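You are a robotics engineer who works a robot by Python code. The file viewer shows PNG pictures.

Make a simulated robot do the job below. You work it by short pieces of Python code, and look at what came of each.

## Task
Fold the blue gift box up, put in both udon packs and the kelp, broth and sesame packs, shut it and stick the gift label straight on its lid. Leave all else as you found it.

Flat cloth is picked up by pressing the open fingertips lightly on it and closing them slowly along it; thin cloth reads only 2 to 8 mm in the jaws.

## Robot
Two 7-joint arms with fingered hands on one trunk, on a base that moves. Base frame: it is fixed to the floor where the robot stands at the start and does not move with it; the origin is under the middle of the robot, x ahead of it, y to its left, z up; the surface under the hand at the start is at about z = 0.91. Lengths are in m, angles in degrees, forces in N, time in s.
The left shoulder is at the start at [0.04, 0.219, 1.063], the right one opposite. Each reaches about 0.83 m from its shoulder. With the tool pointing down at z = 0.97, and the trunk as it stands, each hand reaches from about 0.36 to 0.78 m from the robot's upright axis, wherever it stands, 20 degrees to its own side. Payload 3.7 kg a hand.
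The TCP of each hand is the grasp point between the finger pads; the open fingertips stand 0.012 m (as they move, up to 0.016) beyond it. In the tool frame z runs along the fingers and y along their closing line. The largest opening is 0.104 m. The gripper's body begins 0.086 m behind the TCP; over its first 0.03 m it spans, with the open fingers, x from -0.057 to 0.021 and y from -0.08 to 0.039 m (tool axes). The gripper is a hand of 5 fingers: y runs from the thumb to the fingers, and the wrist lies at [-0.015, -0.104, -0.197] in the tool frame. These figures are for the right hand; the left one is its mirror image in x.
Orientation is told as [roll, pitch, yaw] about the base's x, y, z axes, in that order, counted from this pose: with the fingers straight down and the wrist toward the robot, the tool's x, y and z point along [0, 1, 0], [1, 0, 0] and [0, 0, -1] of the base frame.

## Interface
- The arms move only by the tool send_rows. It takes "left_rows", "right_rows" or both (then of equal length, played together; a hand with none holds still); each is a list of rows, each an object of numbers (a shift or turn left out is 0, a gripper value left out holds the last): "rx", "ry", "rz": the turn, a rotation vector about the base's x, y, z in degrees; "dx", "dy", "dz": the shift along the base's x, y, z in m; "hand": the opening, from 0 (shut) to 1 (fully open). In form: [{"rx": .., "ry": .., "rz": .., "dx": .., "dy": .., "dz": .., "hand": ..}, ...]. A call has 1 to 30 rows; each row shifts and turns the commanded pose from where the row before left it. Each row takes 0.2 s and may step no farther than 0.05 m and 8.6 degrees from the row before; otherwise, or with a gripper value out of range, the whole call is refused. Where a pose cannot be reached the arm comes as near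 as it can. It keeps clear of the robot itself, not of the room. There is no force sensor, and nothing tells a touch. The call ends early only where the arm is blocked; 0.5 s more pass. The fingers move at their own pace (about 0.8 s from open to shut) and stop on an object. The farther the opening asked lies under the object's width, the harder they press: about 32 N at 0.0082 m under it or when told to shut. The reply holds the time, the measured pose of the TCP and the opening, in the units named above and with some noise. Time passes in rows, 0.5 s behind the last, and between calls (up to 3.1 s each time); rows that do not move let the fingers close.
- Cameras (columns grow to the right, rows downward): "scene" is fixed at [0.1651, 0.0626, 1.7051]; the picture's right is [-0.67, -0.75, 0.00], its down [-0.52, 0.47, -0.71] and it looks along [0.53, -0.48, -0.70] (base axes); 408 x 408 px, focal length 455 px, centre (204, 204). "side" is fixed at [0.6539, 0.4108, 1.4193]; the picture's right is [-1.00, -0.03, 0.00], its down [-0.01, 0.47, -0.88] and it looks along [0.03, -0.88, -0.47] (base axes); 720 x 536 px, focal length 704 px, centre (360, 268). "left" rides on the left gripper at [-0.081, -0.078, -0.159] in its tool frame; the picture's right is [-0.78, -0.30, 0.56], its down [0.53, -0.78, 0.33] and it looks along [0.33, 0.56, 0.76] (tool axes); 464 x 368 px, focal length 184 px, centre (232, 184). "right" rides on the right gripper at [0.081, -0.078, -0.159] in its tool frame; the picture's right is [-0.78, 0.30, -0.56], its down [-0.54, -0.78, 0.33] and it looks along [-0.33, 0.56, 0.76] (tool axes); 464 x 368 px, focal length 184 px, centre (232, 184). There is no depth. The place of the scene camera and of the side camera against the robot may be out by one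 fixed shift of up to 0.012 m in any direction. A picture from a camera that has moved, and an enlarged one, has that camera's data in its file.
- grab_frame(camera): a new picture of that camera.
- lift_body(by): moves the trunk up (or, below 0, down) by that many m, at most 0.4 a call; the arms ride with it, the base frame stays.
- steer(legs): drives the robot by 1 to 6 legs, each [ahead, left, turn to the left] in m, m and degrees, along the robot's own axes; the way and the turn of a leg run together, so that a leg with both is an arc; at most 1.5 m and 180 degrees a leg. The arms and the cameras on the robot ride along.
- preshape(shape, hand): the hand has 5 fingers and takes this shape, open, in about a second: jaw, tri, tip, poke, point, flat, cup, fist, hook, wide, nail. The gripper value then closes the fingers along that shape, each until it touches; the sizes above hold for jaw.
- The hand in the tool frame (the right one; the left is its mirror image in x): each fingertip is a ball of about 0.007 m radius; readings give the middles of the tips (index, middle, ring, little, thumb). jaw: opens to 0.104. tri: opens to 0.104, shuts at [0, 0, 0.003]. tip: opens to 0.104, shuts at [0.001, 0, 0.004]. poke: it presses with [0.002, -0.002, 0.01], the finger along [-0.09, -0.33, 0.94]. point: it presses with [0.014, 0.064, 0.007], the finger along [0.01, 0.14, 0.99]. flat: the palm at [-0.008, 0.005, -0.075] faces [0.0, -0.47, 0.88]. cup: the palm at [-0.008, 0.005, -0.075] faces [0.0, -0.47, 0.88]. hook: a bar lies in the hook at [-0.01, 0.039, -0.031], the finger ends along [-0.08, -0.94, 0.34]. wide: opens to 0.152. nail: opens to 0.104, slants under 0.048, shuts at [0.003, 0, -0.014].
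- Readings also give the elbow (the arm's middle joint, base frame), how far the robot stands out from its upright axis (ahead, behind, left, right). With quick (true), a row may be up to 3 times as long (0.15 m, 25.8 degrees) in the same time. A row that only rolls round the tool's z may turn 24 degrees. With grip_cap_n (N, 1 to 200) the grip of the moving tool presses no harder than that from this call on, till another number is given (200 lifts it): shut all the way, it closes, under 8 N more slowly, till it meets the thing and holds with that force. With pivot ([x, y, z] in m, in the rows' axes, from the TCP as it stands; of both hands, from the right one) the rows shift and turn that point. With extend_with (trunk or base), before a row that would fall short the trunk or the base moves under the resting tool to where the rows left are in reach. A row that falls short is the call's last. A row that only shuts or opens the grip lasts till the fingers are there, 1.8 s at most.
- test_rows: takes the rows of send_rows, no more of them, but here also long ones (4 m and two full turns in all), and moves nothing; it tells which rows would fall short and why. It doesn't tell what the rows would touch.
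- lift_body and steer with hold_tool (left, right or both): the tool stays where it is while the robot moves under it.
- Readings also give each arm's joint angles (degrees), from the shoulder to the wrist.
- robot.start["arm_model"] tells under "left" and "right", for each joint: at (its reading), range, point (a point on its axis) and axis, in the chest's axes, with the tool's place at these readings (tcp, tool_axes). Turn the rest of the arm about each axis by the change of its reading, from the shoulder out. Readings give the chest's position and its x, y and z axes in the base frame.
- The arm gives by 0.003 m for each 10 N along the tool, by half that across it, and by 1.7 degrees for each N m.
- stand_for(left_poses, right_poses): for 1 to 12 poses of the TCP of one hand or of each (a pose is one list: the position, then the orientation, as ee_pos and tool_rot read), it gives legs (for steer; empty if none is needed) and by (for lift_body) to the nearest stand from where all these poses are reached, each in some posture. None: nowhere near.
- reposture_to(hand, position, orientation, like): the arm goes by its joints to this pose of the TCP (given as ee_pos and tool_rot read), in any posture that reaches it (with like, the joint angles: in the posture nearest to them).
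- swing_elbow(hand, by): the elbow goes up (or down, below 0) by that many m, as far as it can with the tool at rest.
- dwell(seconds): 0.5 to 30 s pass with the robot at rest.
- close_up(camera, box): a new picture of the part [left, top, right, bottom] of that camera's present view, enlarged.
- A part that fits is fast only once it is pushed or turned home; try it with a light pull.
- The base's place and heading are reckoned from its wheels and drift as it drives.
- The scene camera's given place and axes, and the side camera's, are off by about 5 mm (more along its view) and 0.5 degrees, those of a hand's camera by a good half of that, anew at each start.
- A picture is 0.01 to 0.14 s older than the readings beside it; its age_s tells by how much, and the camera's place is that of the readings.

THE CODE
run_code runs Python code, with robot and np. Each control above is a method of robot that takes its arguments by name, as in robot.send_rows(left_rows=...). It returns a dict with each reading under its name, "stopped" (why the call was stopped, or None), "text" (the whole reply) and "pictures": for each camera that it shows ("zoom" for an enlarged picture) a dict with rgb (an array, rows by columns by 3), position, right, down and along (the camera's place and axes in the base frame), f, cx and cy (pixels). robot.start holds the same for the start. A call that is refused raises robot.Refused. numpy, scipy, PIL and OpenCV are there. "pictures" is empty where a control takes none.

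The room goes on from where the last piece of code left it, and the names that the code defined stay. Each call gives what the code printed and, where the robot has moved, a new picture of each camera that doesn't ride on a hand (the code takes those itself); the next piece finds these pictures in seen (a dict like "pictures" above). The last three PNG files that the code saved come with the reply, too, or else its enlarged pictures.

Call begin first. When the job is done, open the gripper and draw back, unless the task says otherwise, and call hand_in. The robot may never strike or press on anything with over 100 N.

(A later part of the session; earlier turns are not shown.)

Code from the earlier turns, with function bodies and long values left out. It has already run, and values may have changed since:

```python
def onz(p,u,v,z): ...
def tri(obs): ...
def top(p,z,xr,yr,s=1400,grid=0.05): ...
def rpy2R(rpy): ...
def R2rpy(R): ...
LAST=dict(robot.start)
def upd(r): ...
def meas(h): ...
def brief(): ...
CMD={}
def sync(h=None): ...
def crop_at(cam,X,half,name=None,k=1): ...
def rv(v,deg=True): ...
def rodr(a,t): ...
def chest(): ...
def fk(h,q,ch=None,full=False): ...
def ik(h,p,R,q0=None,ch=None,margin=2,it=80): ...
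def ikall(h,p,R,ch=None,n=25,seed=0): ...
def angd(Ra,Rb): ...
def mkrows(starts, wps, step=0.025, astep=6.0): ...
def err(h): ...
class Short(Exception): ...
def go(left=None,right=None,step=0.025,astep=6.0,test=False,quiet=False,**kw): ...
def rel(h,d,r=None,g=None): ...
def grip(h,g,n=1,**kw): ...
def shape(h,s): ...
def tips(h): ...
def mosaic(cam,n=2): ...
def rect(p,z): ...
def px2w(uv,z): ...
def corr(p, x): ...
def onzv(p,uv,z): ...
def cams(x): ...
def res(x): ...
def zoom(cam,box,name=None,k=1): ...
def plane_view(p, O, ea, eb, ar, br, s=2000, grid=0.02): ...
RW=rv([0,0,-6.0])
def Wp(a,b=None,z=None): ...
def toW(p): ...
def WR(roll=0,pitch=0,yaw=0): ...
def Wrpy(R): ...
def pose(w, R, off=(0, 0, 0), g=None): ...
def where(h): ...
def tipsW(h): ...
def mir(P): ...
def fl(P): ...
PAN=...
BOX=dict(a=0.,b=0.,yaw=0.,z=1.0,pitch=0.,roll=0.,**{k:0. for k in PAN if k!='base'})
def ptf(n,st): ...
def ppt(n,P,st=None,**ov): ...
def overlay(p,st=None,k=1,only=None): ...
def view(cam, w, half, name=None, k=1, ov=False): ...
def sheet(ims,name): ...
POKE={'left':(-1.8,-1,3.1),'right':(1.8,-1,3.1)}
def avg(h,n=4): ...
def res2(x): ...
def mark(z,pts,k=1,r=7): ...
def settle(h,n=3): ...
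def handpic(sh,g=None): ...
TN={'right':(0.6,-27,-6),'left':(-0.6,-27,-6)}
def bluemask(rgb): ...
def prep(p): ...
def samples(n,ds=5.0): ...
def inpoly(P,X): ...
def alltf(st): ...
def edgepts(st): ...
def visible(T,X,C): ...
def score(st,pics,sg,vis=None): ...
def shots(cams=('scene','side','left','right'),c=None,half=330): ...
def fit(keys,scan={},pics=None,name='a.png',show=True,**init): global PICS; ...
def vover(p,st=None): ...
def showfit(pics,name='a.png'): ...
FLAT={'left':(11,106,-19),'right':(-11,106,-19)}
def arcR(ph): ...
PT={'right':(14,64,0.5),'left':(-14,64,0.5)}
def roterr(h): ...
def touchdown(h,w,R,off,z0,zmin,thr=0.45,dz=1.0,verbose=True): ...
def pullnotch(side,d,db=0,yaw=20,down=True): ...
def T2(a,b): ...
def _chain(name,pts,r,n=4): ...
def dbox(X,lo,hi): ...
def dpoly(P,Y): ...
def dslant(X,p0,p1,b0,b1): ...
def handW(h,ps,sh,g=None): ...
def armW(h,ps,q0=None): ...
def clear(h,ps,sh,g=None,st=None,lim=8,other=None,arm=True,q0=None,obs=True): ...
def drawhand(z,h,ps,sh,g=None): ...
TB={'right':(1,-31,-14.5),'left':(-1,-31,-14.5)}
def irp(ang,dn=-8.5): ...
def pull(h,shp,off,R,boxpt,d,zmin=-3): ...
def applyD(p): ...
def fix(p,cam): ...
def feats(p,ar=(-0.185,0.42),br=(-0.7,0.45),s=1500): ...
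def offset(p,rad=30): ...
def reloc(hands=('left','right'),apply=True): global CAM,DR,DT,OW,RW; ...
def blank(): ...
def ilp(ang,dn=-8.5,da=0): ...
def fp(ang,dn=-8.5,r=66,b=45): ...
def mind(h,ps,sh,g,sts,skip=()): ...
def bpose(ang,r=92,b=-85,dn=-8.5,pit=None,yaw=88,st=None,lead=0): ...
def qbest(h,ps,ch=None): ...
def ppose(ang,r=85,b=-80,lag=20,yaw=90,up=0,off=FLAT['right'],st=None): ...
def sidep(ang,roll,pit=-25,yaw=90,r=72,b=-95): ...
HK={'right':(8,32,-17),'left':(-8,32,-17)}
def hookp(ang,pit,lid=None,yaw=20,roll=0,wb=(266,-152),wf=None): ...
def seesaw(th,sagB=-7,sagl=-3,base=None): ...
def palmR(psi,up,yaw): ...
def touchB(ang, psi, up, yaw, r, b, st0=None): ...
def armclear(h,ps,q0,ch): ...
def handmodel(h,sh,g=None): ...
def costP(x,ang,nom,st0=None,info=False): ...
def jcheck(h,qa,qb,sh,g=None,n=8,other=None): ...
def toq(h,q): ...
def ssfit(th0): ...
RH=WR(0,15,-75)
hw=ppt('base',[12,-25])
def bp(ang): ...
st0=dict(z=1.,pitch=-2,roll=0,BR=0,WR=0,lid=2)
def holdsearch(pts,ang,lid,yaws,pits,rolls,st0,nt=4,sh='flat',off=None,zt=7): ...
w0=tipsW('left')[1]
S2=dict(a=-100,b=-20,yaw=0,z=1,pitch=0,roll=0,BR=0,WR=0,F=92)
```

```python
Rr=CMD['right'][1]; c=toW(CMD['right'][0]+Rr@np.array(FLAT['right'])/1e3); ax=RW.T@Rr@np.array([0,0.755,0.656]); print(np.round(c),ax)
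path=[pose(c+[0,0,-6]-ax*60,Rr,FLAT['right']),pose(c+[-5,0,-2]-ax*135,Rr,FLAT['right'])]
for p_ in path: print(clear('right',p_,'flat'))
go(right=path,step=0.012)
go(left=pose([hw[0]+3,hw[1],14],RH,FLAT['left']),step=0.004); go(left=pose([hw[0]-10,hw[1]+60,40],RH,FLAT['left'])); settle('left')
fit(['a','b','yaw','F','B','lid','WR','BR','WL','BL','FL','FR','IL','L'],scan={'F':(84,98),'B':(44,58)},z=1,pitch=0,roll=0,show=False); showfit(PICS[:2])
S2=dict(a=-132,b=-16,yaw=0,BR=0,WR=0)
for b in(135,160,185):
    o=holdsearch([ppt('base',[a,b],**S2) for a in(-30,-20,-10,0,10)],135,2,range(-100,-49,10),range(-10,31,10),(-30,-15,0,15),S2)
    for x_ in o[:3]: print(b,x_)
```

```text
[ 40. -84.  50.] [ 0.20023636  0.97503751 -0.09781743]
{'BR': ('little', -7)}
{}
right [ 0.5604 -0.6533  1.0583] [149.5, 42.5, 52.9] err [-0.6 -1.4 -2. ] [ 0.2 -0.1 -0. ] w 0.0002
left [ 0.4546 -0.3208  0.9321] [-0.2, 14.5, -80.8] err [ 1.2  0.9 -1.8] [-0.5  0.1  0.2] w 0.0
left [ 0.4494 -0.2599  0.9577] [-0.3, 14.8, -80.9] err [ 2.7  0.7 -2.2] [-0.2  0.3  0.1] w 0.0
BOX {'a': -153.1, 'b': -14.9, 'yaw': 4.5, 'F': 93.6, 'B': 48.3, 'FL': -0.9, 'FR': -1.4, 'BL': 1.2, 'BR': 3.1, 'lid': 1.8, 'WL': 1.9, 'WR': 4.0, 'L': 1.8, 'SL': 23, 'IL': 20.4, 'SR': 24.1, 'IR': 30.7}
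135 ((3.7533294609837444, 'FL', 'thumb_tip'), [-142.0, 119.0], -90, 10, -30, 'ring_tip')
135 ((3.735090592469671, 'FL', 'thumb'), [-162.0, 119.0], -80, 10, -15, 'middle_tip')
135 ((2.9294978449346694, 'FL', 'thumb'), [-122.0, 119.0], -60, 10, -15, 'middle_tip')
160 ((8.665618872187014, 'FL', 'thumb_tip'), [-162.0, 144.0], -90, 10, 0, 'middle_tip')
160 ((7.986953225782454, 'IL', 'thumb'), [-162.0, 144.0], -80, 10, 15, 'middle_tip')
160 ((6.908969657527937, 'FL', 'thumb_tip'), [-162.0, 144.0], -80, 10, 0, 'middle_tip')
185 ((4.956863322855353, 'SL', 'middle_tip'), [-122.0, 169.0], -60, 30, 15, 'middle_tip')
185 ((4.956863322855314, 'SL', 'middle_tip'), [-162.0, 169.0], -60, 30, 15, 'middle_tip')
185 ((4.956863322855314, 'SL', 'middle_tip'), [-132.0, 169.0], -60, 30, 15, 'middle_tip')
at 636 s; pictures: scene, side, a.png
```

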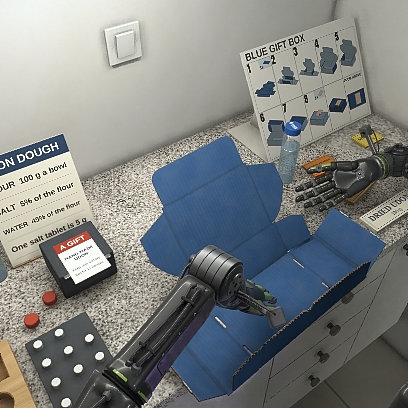

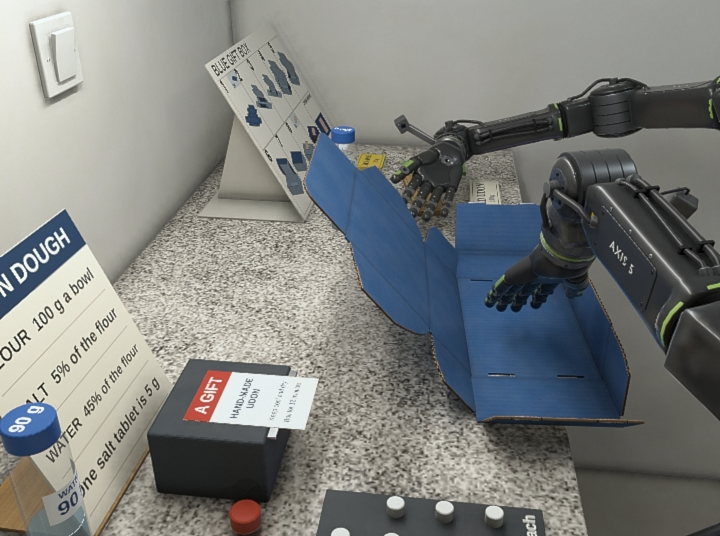

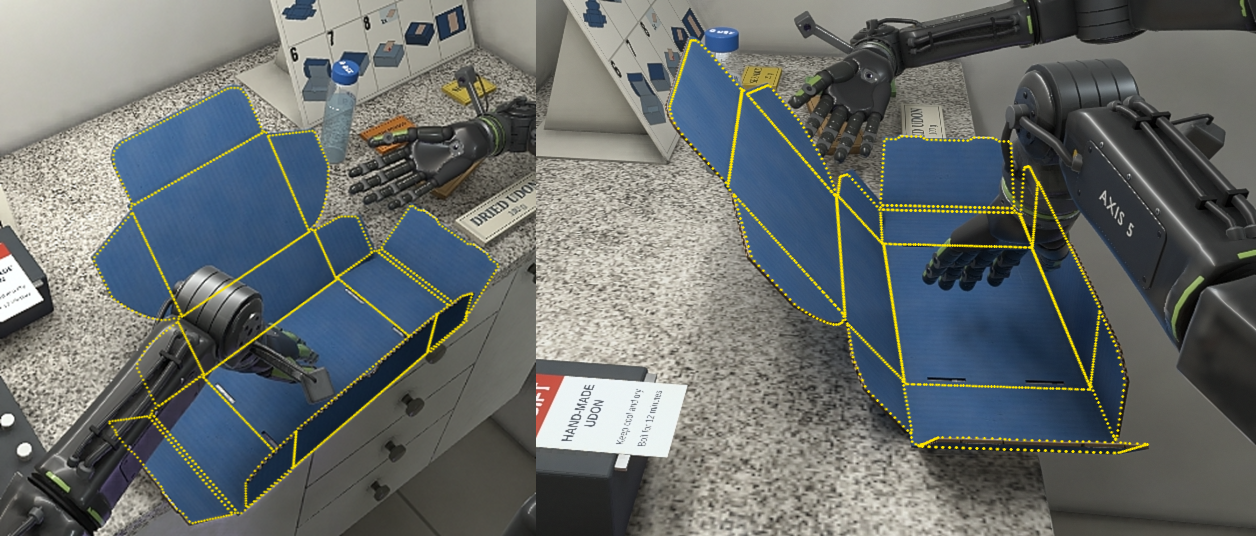

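```python
def contact_along(h,sh,g,R,off,w0,d,panels,st=None,maxd=80):
    d=np.array(d,float); T=alltf(dict(BOX,**(st or {})))
    for s in np.arange(0,maxd,0.5):
        N,X,r=handW(h,pose(np.array(w0)+d*s,R,off),sh,g)
        for n in panels:
            dd=dpoly(PAN[n][3],(X-T[n][1])@T[n][0])-1-r
            if dd.min()<=0: return np.array(w0)+d*s,n,str(N[dd.argmin()])
RN=WR(0,20,-55); w0=ppt('base',[20,45,11])
w1,n_,f_=contact_along('left','flat',None,RN,FLAT['left'],w0,[1,0,0],['B','lid','BL','WL']); print(w0,w1,n_,f_,clear('left',pose(w1,RN,FLAT['left']),'flat'))
go(left=[pose(w0+[0,0,25],RN,FLAT['left']),pose(w0,RN,FLAT['left'])]); go(left=pose(w1+[27,0,0],RN,FLAT['left']),step=0.005)
go(left=pose(w1+[0,0,25],RN,FLAT['left']))
fit(['a','b','yaw','B'],scan={'a':(-150,-115),'yaw':(-4,6),'b':(-30,0)},a=-132,yaw=1,show=False); showfit(PICS[:2])
```

```text
[-136.67364992   31.56547356   12.        ] [-89.67364992  31.56547356  12.        ] B ring_tip {'base': ('middle_tip', 3), 'B': ('ring_tip', 0), 'counter': ('middle_tip', 5)}
left [ 0.4168 -0.2529  0.9407] [0.0, 19.9, -61.2] err [-3.4  0.6 -0.5] [-0.1 -0.  -0.3] w 0.0
left [ 0.4914 -0.2624  0.9404] [0.0, 19.8, -61.2] err [-2.4 -1.2 -0.8] [-0.2 -0.1 -0.3] w 0.0
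left [ 0.4666 -0.2577  0.968 ] [0.1, 19.8, -61.2] err [-0.3  0.7  1.8] [-0.1 -0.2 -0.3] w 0.0
BOX {'a': -125.2, 'b': -7.1, 'yaw': 2.8, 'F': 93.6, 'B': 48.9, 'FR': -1.4, 'BL': 1.2, 'BR': 3.1, 'lid': 1.8, 'WL': 1.9, 'WR': 4.0, 'L': 1.8, 'SL': 23, 'IL': 20.4, 'SR': 24.1, 'IR': 30.7}
at 642 s; pictures: scene, side, a.png
```

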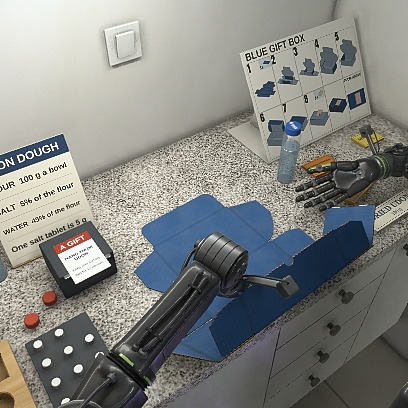

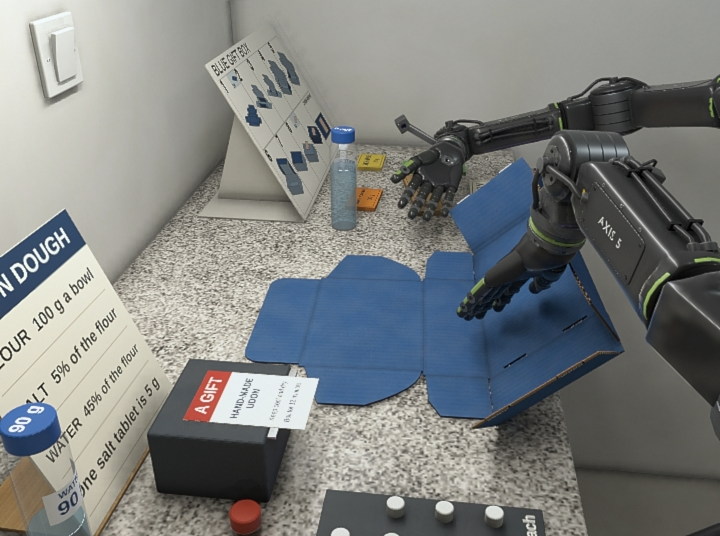

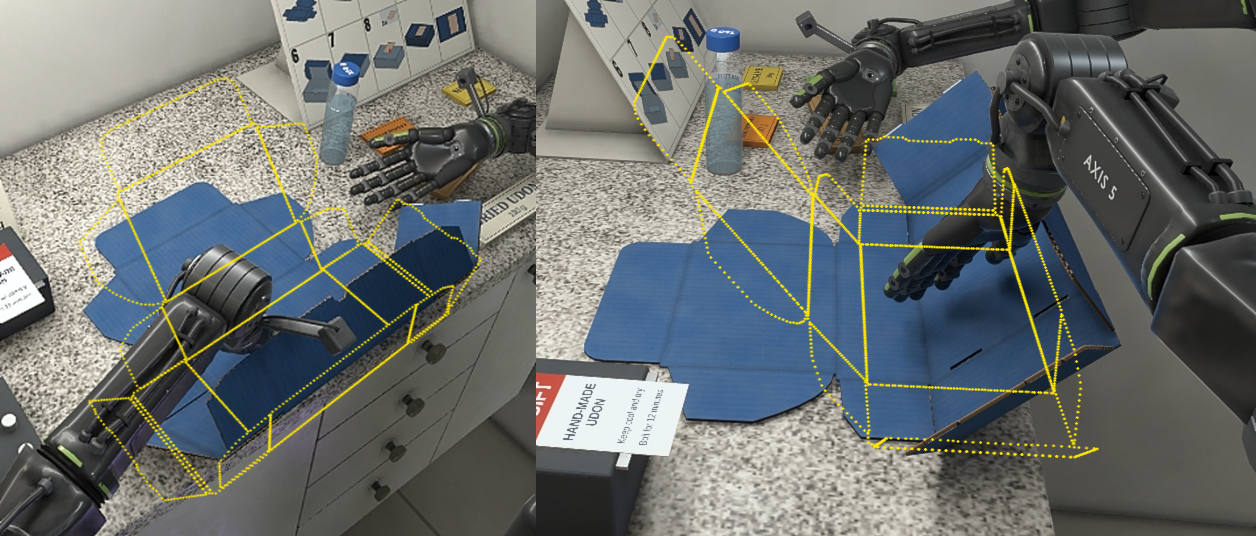

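```python
def onback(ha,hb,yaw,th,B=None):
    # hinge of the back wall at W (ha,hb), base raised by th
    t=np.radians(th); y=np.radians(yaw); d=76*np.cos(t)
    return dict(a=ha-d*np.cos(y),b=hb-d*np.sin(y),z=1+76*np.sin(t),yaw=yaw,pitch=th,roll=0,B=th if B is None else B,lid=0)
P=shots(c=[-30,0,40]); best=[]
BOX.update(WL=0,WR=0,BL=0,BR=0,FR=0,FL=0,F=92,L=1)
for ha in np.arange(-100,-55,5.):
    for hb in np.arange(-30,11,5.):
        for yaw in(1,3,5,7): best.append((score(dict(BOX,**onback(ha,hb,yaw,48)),P[:2],6.0),ha,hb,yaw))
best=max(best); print(best); BOX.update(onback(*best[1:],48))
fit(['a','b','yaw','z','pitch','B','F'],pics=P); print(ppt('base',[76,0]),clear('left',meas('left'),'flat',lim=20))
```

```text
(np.float64(591.4722491939676), np.float64(-100.0), np.float64(-5.0), 3)
BOX {'a': -158.1, 'b': -10.8, 'yaw': 2.9, 'z': 51.7, 'pitch': 41.4, 'F': 87.4, 'B': 41.4, 'SL': 23, 'IL': 20.4, 'SR': 24.1, 'IR': 30.7}
[-101.15117041   -7.96504373    1.44851034] {'base': ('thumb_tip', 18), 'F': ('thumb', -2), 'FL': ('thumb', 0)}
at 642 s; pictures: a.png
```

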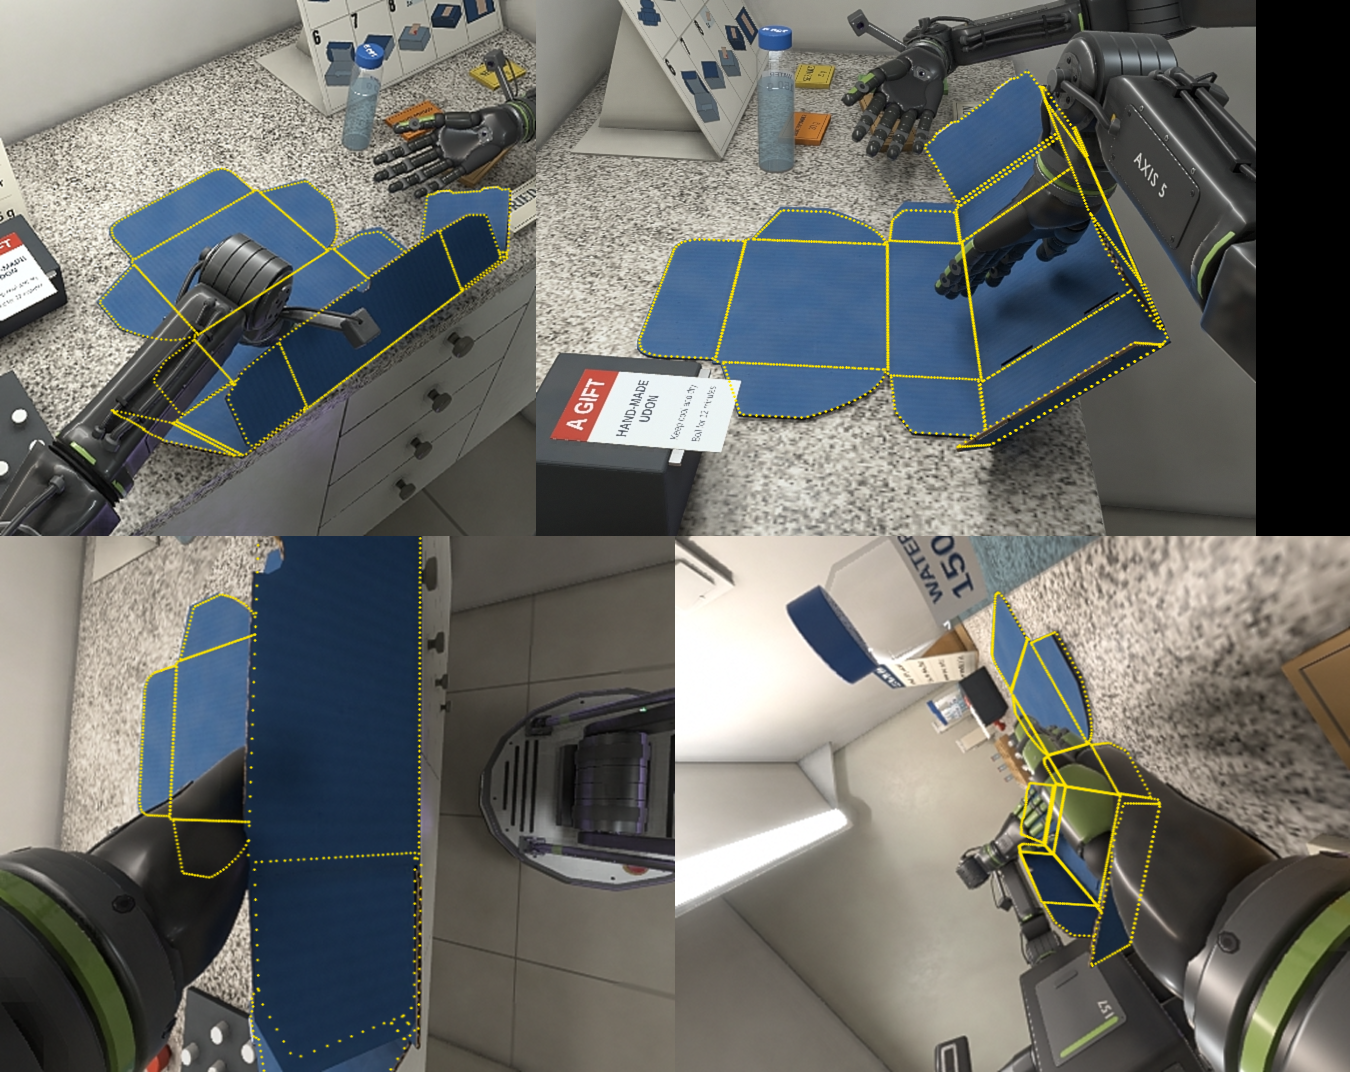

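```python
c=toW(CMD['left'][0]+CMD['left'][1]@np.array(FLAT['left'])/1e3); print(c)
path=[pose(c+[45,0,5],RN,FLAT['left']),pose(c+[65,10,70],RN,FLAT['left']),pose(c+[50,30,190],RN,FLAT['left'])]
st=onback(-101,-8,2.9,49); st['F']=92
for p_ in path: print(clear('left',p_,'flat',None,st,lim=15))
go(left=path,test=True)
go(left=path,step=0.012)
BOX.update(st); fit(['a','b','yaw','z','pitch','B','F'],show=False); showfit(PICS[:2]); print(ppt('base',[76,0]))
```

```text
[-89.67364992  31.56547356  37.        ]
{}
{}
{}
every row is in reach
left fingertips at the last pose, as now bent (base frame): [[0.554, -0.326, 1.146], [0.578, -0.321, 1.137], [0.594, -0.306, 1.145], [0.606, -0.281, 1.164], [0.515, -0.313, 1.181]]
left [ 0.5175 -0.2354  1.1558] [0.0, 19.7, -61.2] err [-2.3 -1.7 -0.4] [-0.3 -0.1 -0.3] w 0.0
BOX {'a': -158.2, 'b': -8.0, 'yaw': 2.7, 'z': 53.4, 'pitch': 42.0, 'F': 88.5, 'B': 41.9, 'SL': 23, 'IL': 20.4, 'SR': 24.1, 'IR': 30.7}
[-101.82004426   -5.35498696    2.54433428]
at 647 s; pictures: scene, side, a.png
```

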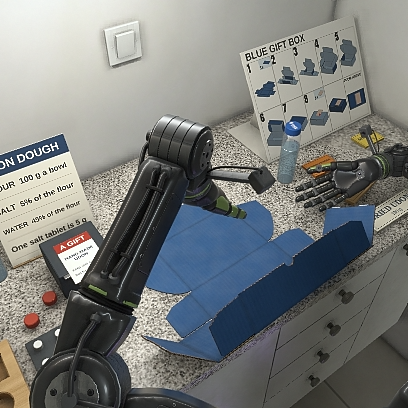

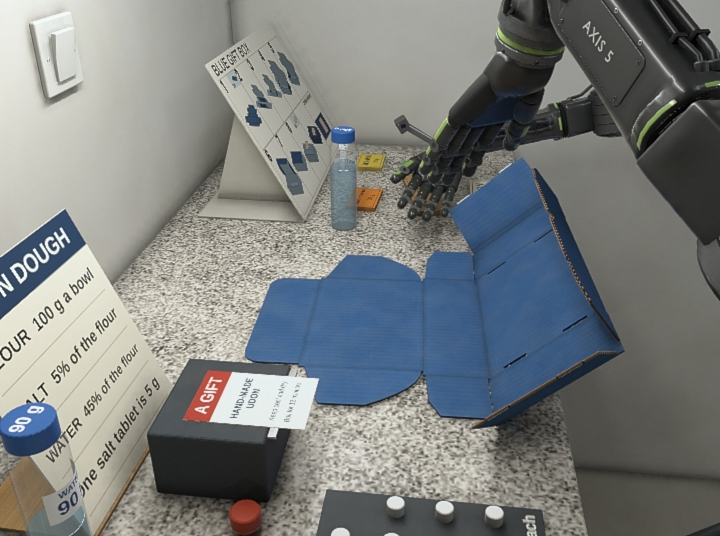

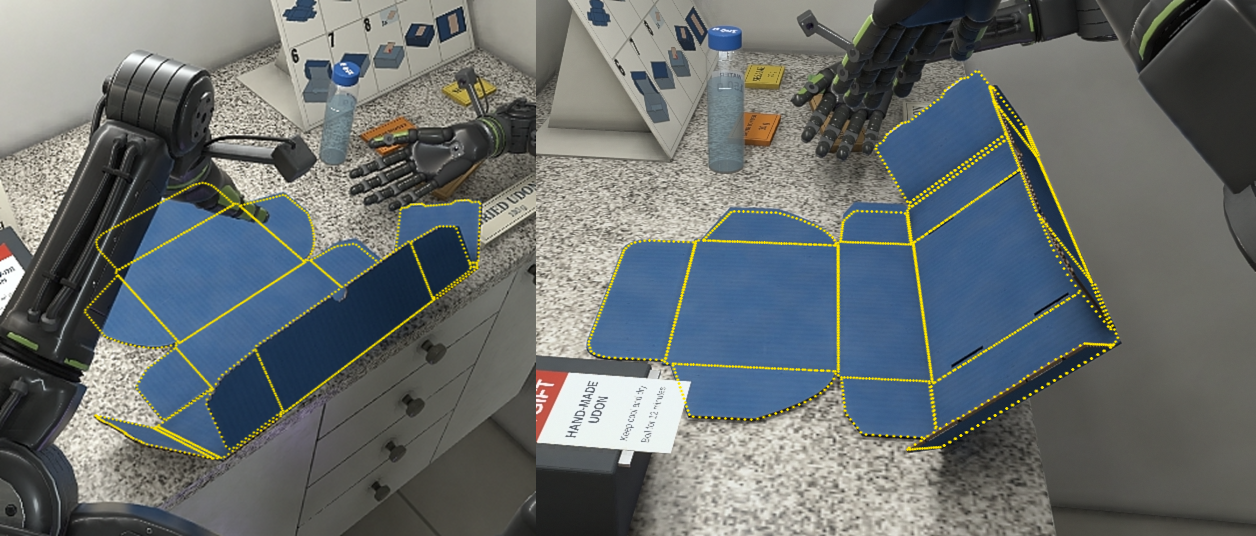

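```python
shape('left','jaw'); grip('left',0.4,2); upd(robot.dwell(seconds=1.5)); settle('left')
JT=(0,0,3)
g0=ppt('F',[-76-55,25]); RG=WR(0,30,BOX['yaw']); up=ppt('F',[-76-155,25])-g0; up/=np.linalg.norm(up); print(g0,up)
path=[pose(g0+up*80+[0,20,10],WR(0,25,-25),JT),pose(g0+up*50,RG,JT),pose(g0,RG,JT)]
for p_ in path: print(clear('left',p_,'jaw',0.4,lim=15))
go(left=path,test=True)
end=pose([-208,25-12,56],WR(0,0,0),JT); print(qbest('left',end),qbest('left',path[-1])); blank()
```

```text
[-180.19535507   15.935264    146.10322506] [0.6480996  0.03091159 0.76092797]
{}
{}
{}
every row is in reach
left fingertips at the last pose, as now bent (base frame): [[0.46, -0.359, 1.042], [0.461, -0.342, 1.042], [0.464, -0.326, 1.045], [0.473, -0.31, 1.054], [0.411, -0.35, 1.071]]
(np.float64(2.1657024391338666), array([  81.18162847,   20.35544576,  -83.09924858,  137.26076735, -128.5489126 ,  112.83429756,  -73.35349964])) (np.float64(12.897840915122117), array([ 146.10061726,   10.07159377, -134.10215908,  108.01806386,  -43.59165779,   55.40140385, -114.17132891]))
at 652 s; pictures: scene, side, z.png
```

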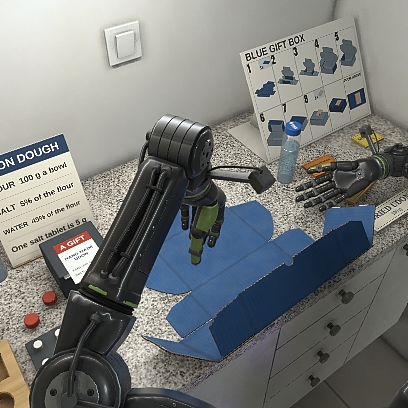

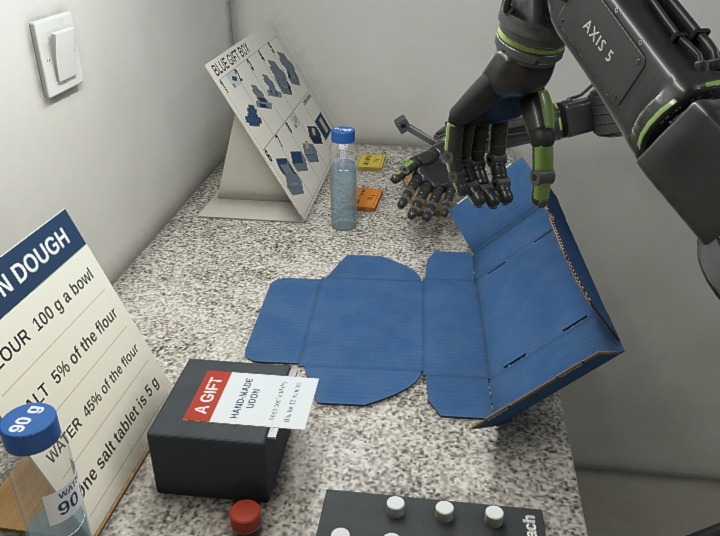

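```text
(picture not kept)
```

```python
carry=[pose(g0+[8,-3,-15],WR(0,24,2),JT),pose([-185,12,100],WR(0,14,1),JT),pose([-200,11,70],WR(0,5,0),JT),pose([-204,11,56],WR(0,2,0),JT)]
go(left=path+carry,test=True)
go(left=path); where('left')
grip('left',0.0,4,grip_cap_n=8); upd(robot.dwell(seconds=1)); print(LAST['left_gripper_width'],LAST['left_fingertips'])
fit(['a','b','yaw','z','pitch','B','F'],show=False); showfit(PICS[:2])
```

```text
every row is in reach
left fingertips at the last pose, as now bent (base frame): [[0.44, -0.363, 0.964], [0.441, -0.346, 0.964], [0.444, -0.33, 0.968], [0.448, -0.314, 0.98], [0.384, -0.351, 0.967]]
left [ 0.4381 -0.3501  1.0594] [0.2, 30.3, -3.1] err [ 0.2  1.9 -0.1] [0.2 0.3 0. ] w 0.0411
left W [-178.7   17.9  148.6] [ 0.2 30.3  2.8] err [ 0.   1.9 -0.1] [0.2 0.3 0. ] q [104.1, 25.4, -84.2, 108.6, 99.1, -96.8, 87.3] w 0.0411
0.0001 [[-0.007, 0.0051, 0.0031], [0.0112, 0.0055, 0.0027], [0.0279, 0.005, 0.0013], [0.0436, 0.0061, -0.0115], [0.0, -0.0092, 0.0029]]
BOX {'a': -158.7, 'b': -7.7, 'yaw': 3.5, 'z': 53.6, 'pitch': 40.5, 'F': 86.9, 'B': 40.2, 'SL': 23, 'IL': 20.4, 'SR': 24.1, 'IR': 30.7}
at 659 s; pictures: scene, side, a.png
```

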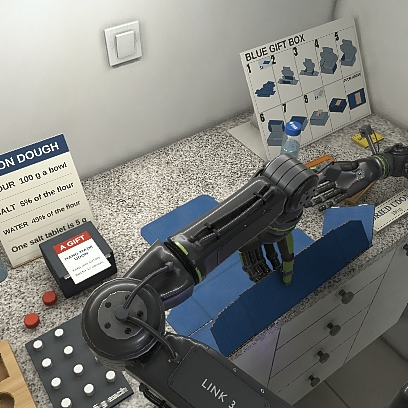

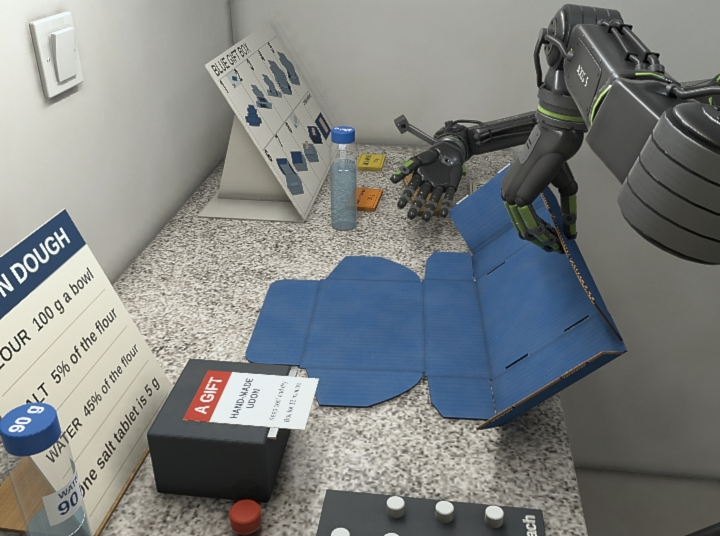

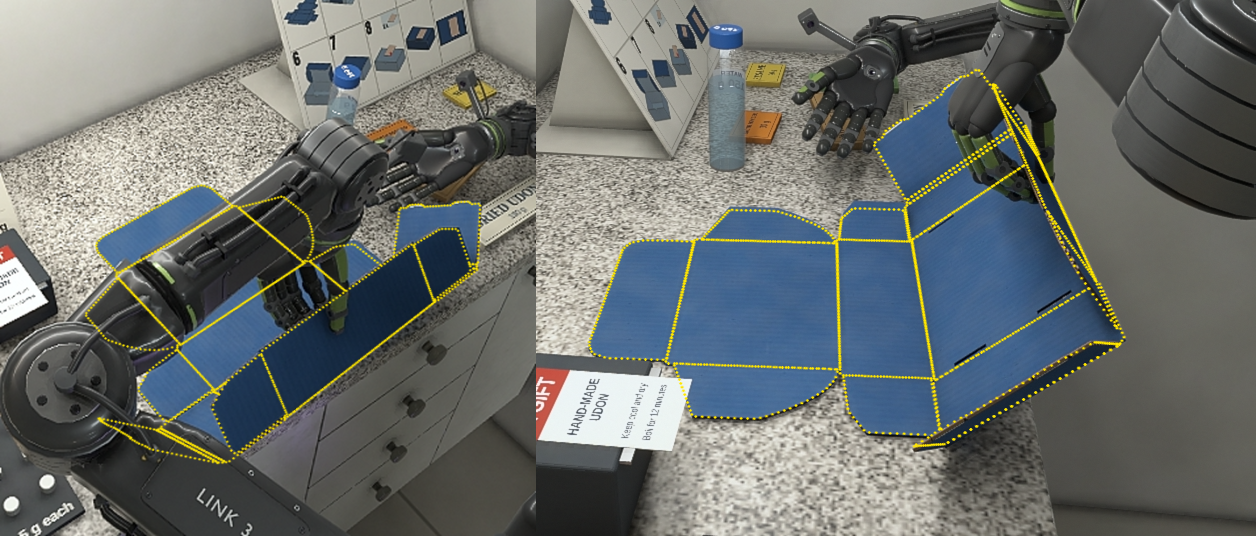

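```python
c=toW(CMD['right'][0]+Rr@np.array(FLAT['right'])/1e3); go(right=pose(c-ax*25+[0,0,5],Rr,FLAT['right']),quiet=True)
def cp(ha,hb,yaw,th):
    st=dict(BOX,**onback(ha,hb,yaw,th)); st['F']=87+(40-th)/40*4
    return pose(ppt('F',[-76-57,26],st),WR(0,th*0.75,yaw),JT)
print(np.round(toW(cp(-102,-5,3.5,40.5)[0])),np.round(toW(CMD['left'][0])))
path=[cp(-80,-10,2,40),cp(-56,-16,0,38),cp(-53,-16,0,28),cp(-52,-16,0,18),cp(-52,-16,0,8),cp(-52,-16,0,0)]
go(left=path,test=True)
go(left=path,step=0.006,astep=2.5)
BOX.update(onback(-52,-16,0,0,B=48)); BOX['F']=91
fit(['a','b','yaw','z','pitch','B','F'],scan={'B':(36,56)},show=False); showfit(PICS[:2])
```

```text
[-183.   16.  148.] [-179.   16.  149.]
every row is in reach
left fingertips at the last pose, as now bent (base frame): [[0.417, -0.362, 0.968], [0.419, -0.345, 0.969], [0.421, -0.329, 0.971], [0.422, -0.312, 0.984], [0.404, -0.354, 0.969]]
left [ 0.413  -0.357   0.9701] [0.1, 0.1, -5.6] err [-0.1 -1.5 -1.7] [0.1 0.1 0.3] w 0.0016
BOX {'a': -132.0, 'b': -9.4, 'yaw': 7.5, 'z': 2.3, 'pitch': -0.6, 'F': 91.7, 'B': 41.3, 'SL': 23, 'IL': 20.4, 'SR': 24.1, 'IR': 30.7}
at 666 s; pictures: scene, side, a.png
```

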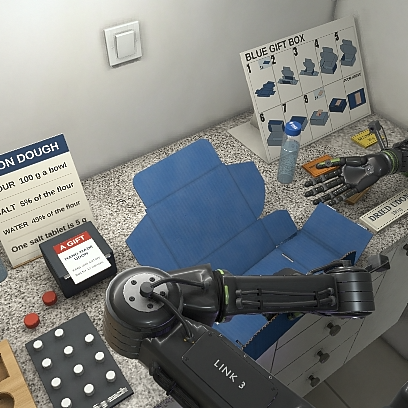

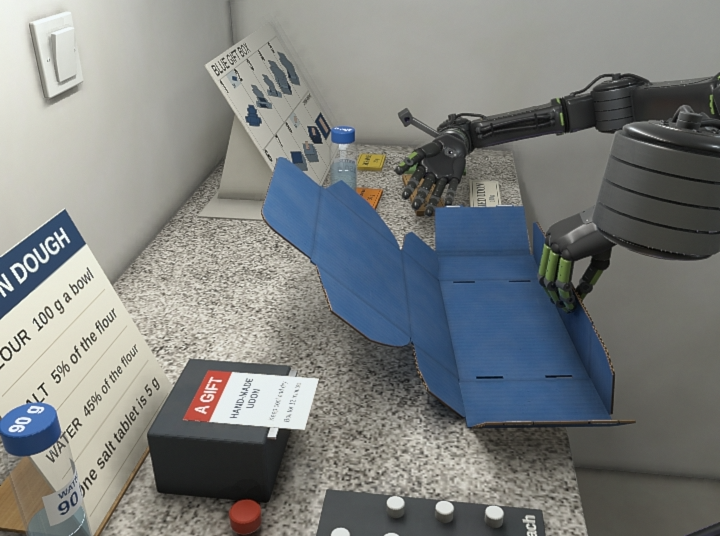

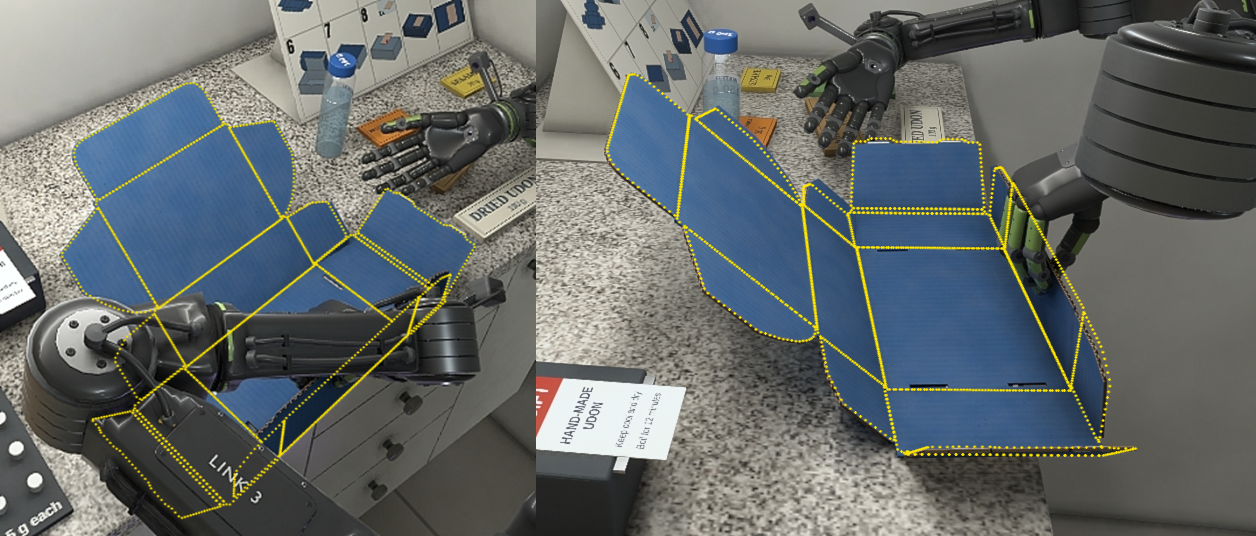

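```python
c=toW(CMD['left'][0]+CMD['left'][1]@np.array(JT)/1e3)
go(left=pose(c+[2,4,-1],WR(0,0,-8),JT),astep=2)
fit(['a','b','yaw','B','F'],scan={'yaw':(-4,8),'b':(-30,0)},z=1,pitch=0,yaw=0,show=False); showfit(PICS[:2])
for lid in(-10,-20):
  for b in(-10,25,60):
    o=holdsearch([ppt('base',[a,b]) for a in(-25,-10,5)],134,lid,range(-90,-39,10),range(-15,26,10),(-30,-15,0,15),{})
    for x_ in o[:2]: print(lid,b,x_)
```

```text
left [ 0.4156 -0.3516  0.9714] [0.3, 0.1, -13.6] err [0.1 0.1 0.6] [0.3 0.  0.3] w 0.0014
BOX {'a': -128.0, 'b': -7.6, 'yaw': 5.9, 'F': 94.1, 'B': 43.0, 'SL': 23, 'IL': 20.4, 'SR': 24.1, 'IR': 30.7}
-10 -10 ((0.7087342365935854, 'FL', 'palm_tip'), [-122.0, -17.0], -70, -15, 0, 'middle_tip')
-10 -10 ((-2.7880735762554743, 'FL', 'palm_tip'), [-122.0, -17.0], -70, -15, -30, 'little_tip')
-10 25 ((2.285238331910568, 'BL', 'palm'), [-126.0, 18.0], -70, -15, 0, 'middle_tip')
-10 25 ((0.13335548851914325, 'F', 'thumb_tip'), [-141.0, 16.0], -80, -15, -30, 'little_tip')
-10 60 ((4.583767210028343, 'F', 'thumb'), [-129.0, 53.0], -40, 15, -30, 'middle_tip')
-10 60 ((2.3769196839086835, 'FL', 'thumb'), [-129.0, 53.0], -70, -5, -30, 'ring_tip')
-20 -10 ((0.8815943980928438, 'T', 'wrist'), [-122.0, -17.0], -40, 15, -30, 'middle_tip')
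-20 -10 ((0.7087342365935854, 'FL', 'palm_tip'), [-122.0, -17.0], -70, -15, 0, 'middle_tip')
-20 25 ((5.013865634378092, 'T', 'wrist_tip'), [-126.0, 18.0], -50, 15, -30, 'middle_tip')
-20 25 ((4.583767210028311, 'F', 'thumb'), [-126.0, 18.0], -40, 15, -30, 'middle_tip')
-20 60 ((5.57333710227117, 'F', 'thumb'), [-129.0, 53.0], -50, 15, -30, 'middle_tip')
-20 60 ((4.583767210028343, 'F', 'thumb'), [-129.0, 53.0], -40, 15, -30, 'middle_tip')
at 668 s; pictures: scene, side, a.png
```

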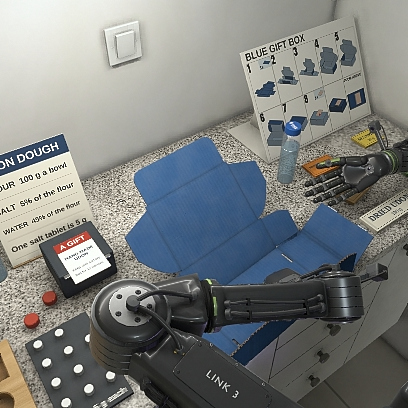

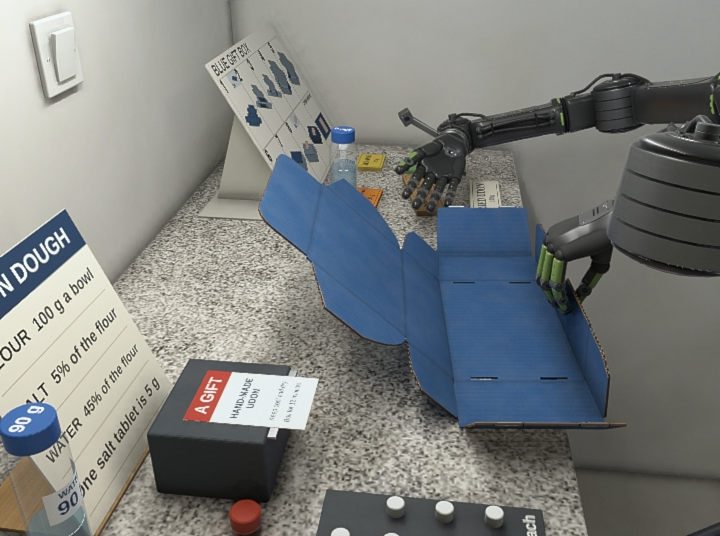

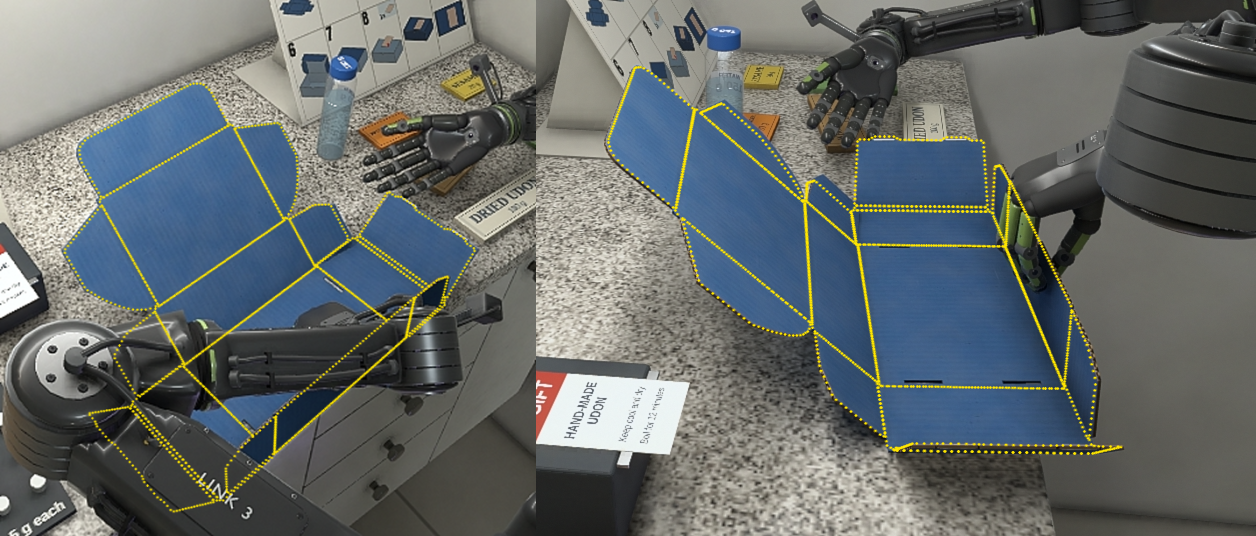

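```python
grip('left',0.0,3,grip_cap_n=20); print(LAST['left_fingertips'])
c=toW(CMD['left'][0]+CMD['left'][1]@np.array(JT)/1e3)
go(left=pose(c+[-4,4,2],WR(0,0,-14),JT),astep=2); print(LAST['left_fingertips'])
fit(['a','b','yaw','B','F'],scan={'yaw':(-10,8),'b':(-30,5),'a':(-140,-120)},z=1,pitch=0,yaw=0,show=False); showfit(PICS[:2])
```

```text
[[-0.0106, 0.0073, 0.0035], [0.0122, 0.0032, 0.0029], [0.0278, 0.0001, -0.0006], [0.0429, 0.0029, -0.012], [-0.0033, -0.0075, 0.0028]]
left [ 0.4122 -0.3477  0.9711] [0.3, 0.3, -19.7] err [ 0.2 -0.4 -1.7] [0.4 0.2 0.2] w 0.0003
[[-0.0083, 0.0065, 0.0047], [0.013, 0.0039, 0.0031], [0.0268, 0.0019, -0.0008], [0.0436, 0.0023, -0.0126], [-0.0024, -0.0072, 0.0027]]
BOX {'a': -135.1, 'b': -16.3, 'yaw': -1.4, 'F': 93.3, 'B': 42.5, 'SL': 23, 'IL': 20.4, 'SR': 24.1, 'IR': 30.7}
at 669 s; pictures: scene, side, a.png
```

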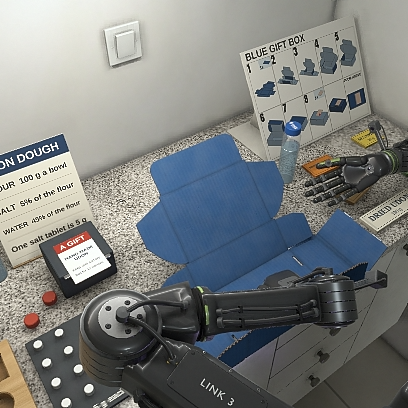

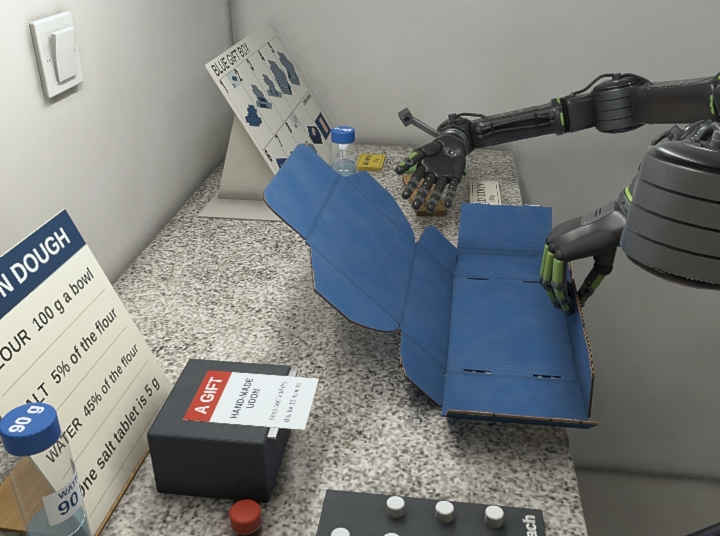

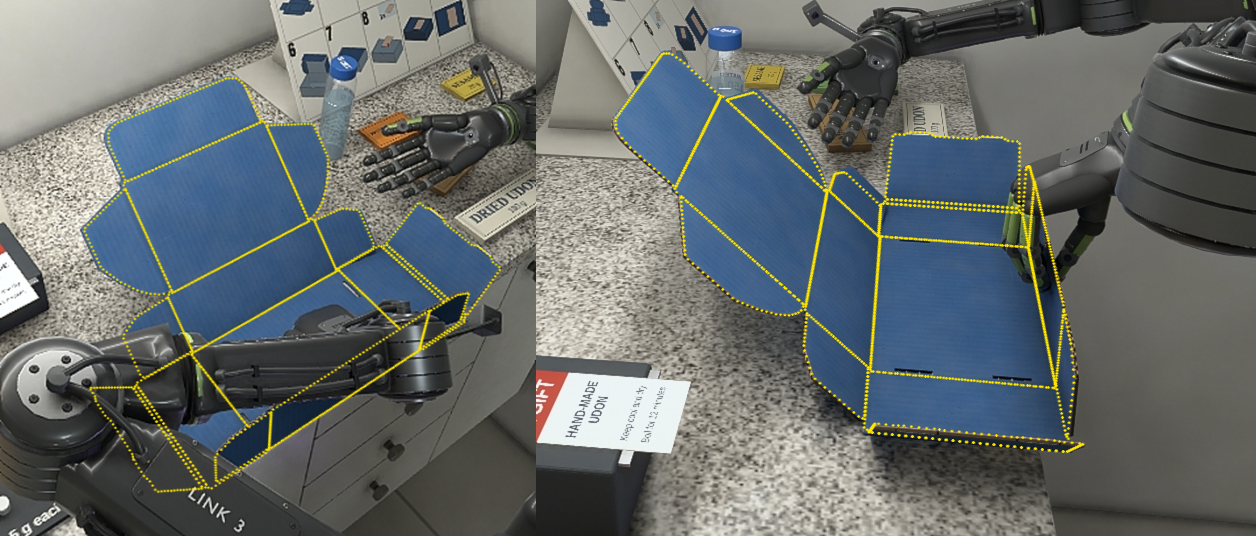

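```python
import inspect,types
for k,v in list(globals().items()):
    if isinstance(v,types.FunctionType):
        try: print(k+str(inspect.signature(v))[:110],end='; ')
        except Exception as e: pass
print(); print(BOX); where('left'); where('right'); print(LAST['text'] if 'text' in LAST else LAST.keys()); print(FLAT,PT,POKE,TB,TN,HK)
```

```text
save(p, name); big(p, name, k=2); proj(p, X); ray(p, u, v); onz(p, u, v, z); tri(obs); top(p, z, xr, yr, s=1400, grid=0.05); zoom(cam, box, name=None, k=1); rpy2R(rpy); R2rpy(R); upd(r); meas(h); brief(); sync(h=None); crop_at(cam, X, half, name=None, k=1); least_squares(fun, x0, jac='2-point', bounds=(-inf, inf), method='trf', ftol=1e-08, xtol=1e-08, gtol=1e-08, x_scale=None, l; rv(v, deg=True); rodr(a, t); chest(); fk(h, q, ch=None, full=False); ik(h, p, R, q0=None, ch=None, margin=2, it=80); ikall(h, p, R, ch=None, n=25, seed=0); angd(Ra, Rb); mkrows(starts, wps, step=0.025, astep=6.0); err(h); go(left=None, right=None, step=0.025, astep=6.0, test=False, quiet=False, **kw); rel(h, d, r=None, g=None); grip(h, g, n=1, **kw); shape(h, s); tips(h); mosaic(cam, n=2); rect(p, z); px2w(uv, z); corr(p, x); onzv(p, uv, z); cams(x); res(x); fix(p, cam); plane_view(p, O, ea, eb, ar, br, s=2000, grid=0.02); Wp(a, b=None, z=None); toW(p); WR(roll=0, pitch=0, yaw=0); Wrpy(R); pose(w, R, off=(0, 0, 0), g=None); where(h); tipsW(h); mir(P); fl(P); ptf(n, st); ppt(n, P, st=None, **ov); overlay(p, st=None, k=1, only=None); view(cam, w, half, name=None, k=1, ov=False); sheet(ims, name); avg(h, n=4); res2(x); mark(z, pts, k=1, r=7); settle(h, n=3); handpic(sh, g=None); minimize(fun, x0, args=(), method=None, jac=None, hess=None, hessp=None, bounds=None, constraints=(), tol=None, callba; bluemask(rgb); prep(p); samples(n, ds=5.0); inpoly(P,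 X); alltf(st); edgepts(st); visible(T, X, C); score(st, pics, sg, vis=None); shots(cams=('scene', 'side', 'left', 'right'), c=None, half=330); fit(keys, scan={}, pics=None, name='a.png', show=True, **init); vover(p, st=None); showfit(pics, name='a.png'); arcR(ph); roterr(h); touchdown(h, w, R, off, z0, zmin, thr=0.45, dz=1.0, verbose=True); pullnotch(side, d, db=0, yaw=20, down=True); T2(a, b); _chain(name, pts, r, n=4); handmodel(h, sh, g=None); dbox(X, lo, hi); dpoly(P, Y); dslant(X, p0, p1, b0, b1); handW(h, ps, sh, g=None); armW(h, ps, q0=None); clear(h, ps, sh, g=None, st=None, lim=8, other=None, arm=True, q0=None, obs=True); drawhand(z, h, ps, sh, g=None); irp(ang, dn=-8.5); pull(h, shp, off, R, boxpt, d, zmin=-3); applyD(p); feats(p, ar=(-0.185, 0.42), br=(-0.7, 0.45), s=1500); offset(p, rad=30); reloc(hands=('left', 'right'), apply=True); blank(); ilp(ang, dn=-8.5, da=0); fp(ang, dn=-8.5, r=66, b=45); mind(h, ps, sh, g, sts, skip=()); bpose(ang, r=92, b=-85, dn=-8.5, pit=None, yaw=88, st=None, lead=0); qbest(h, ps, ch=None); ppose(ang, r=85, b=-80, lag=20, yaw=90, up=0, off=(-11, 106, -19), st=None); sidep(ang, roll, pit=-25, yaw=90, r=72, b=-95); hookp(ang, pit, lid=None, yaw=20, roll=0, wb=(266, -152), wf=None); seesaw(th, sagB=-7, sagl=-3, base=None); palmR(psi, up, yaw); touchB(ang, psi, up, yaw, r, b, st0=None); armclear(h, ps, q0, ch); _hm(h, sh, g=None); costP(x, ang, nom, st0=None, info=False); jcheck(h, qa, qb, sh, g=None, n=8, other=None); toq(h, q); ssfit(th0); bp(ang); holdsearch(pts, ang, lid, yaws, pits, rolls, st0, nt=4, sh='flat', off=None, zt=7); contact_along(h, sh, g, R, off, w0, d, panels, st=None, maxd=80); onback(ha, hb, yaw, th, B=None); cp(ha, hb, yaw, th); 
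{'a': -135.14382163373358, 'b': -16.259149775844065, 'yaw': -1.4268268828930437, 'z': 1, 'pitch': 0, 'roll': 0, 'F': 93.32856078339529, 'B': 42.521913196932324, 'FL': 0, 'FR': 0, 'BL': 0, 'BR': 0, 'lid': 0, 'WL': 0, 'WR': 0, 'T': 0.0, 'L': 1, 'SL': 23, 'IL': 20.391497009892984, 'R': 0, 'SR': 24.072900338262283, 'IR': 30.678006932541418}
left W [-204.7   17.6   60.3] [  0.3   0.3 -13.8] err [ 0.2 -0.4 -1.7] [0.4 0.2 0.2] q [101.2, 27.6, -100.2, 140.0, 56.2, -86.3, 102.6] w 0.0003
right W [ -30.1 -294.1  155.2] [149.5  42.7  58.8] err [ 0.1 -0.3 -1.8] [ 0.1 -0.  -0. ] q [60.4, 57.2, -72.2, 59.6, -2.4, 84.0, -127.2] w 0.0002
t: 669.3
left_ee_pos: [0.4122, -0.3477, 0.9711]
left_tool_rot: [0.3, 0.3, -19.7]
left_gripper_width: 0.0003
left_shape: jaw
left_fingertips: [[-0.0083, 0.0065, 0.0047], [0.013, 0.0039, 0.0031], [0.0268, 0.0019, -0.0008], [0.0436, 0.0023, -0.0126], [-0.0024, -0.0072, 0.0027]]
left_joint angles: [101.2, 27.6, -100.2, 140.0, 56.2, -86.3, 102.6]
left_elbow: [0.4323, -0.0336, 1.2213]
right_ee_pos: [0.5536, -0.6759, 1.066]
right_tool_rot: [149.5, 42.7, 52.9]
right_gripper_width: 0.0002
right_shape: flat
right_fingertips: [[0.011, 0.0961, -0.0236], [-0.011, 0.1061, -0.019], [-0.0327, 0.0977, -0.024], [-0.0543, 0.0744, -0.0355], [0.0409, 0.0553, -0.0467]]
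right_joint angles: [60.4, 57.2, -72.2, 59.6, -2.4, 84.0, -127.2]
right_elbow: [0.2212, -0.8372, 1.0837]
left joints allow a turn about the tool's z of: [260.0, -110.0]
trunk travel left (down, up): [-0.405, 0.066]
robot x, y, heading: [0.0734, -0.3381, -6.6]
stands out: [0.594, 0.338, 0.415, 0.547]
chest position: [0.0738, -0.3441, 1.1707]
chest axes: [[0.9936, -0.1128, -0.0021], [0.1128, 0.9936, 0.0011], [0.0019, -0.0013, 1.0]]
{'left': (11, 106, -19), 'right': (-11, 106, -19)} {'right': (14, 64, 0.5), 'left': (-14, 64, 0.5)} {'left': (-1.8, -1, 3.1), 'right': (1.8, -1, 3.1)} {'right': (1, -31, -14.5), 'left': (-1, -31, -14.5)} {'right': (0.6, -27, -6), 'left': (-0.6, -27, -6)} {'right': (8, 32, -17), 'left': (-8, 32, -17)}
at 669 s; pictures: none, as the robot has not moved
```

```python
PICS=shots(); showfit(PICS,'a.png')
```

```text
at 669 s; pictures: a.png
```

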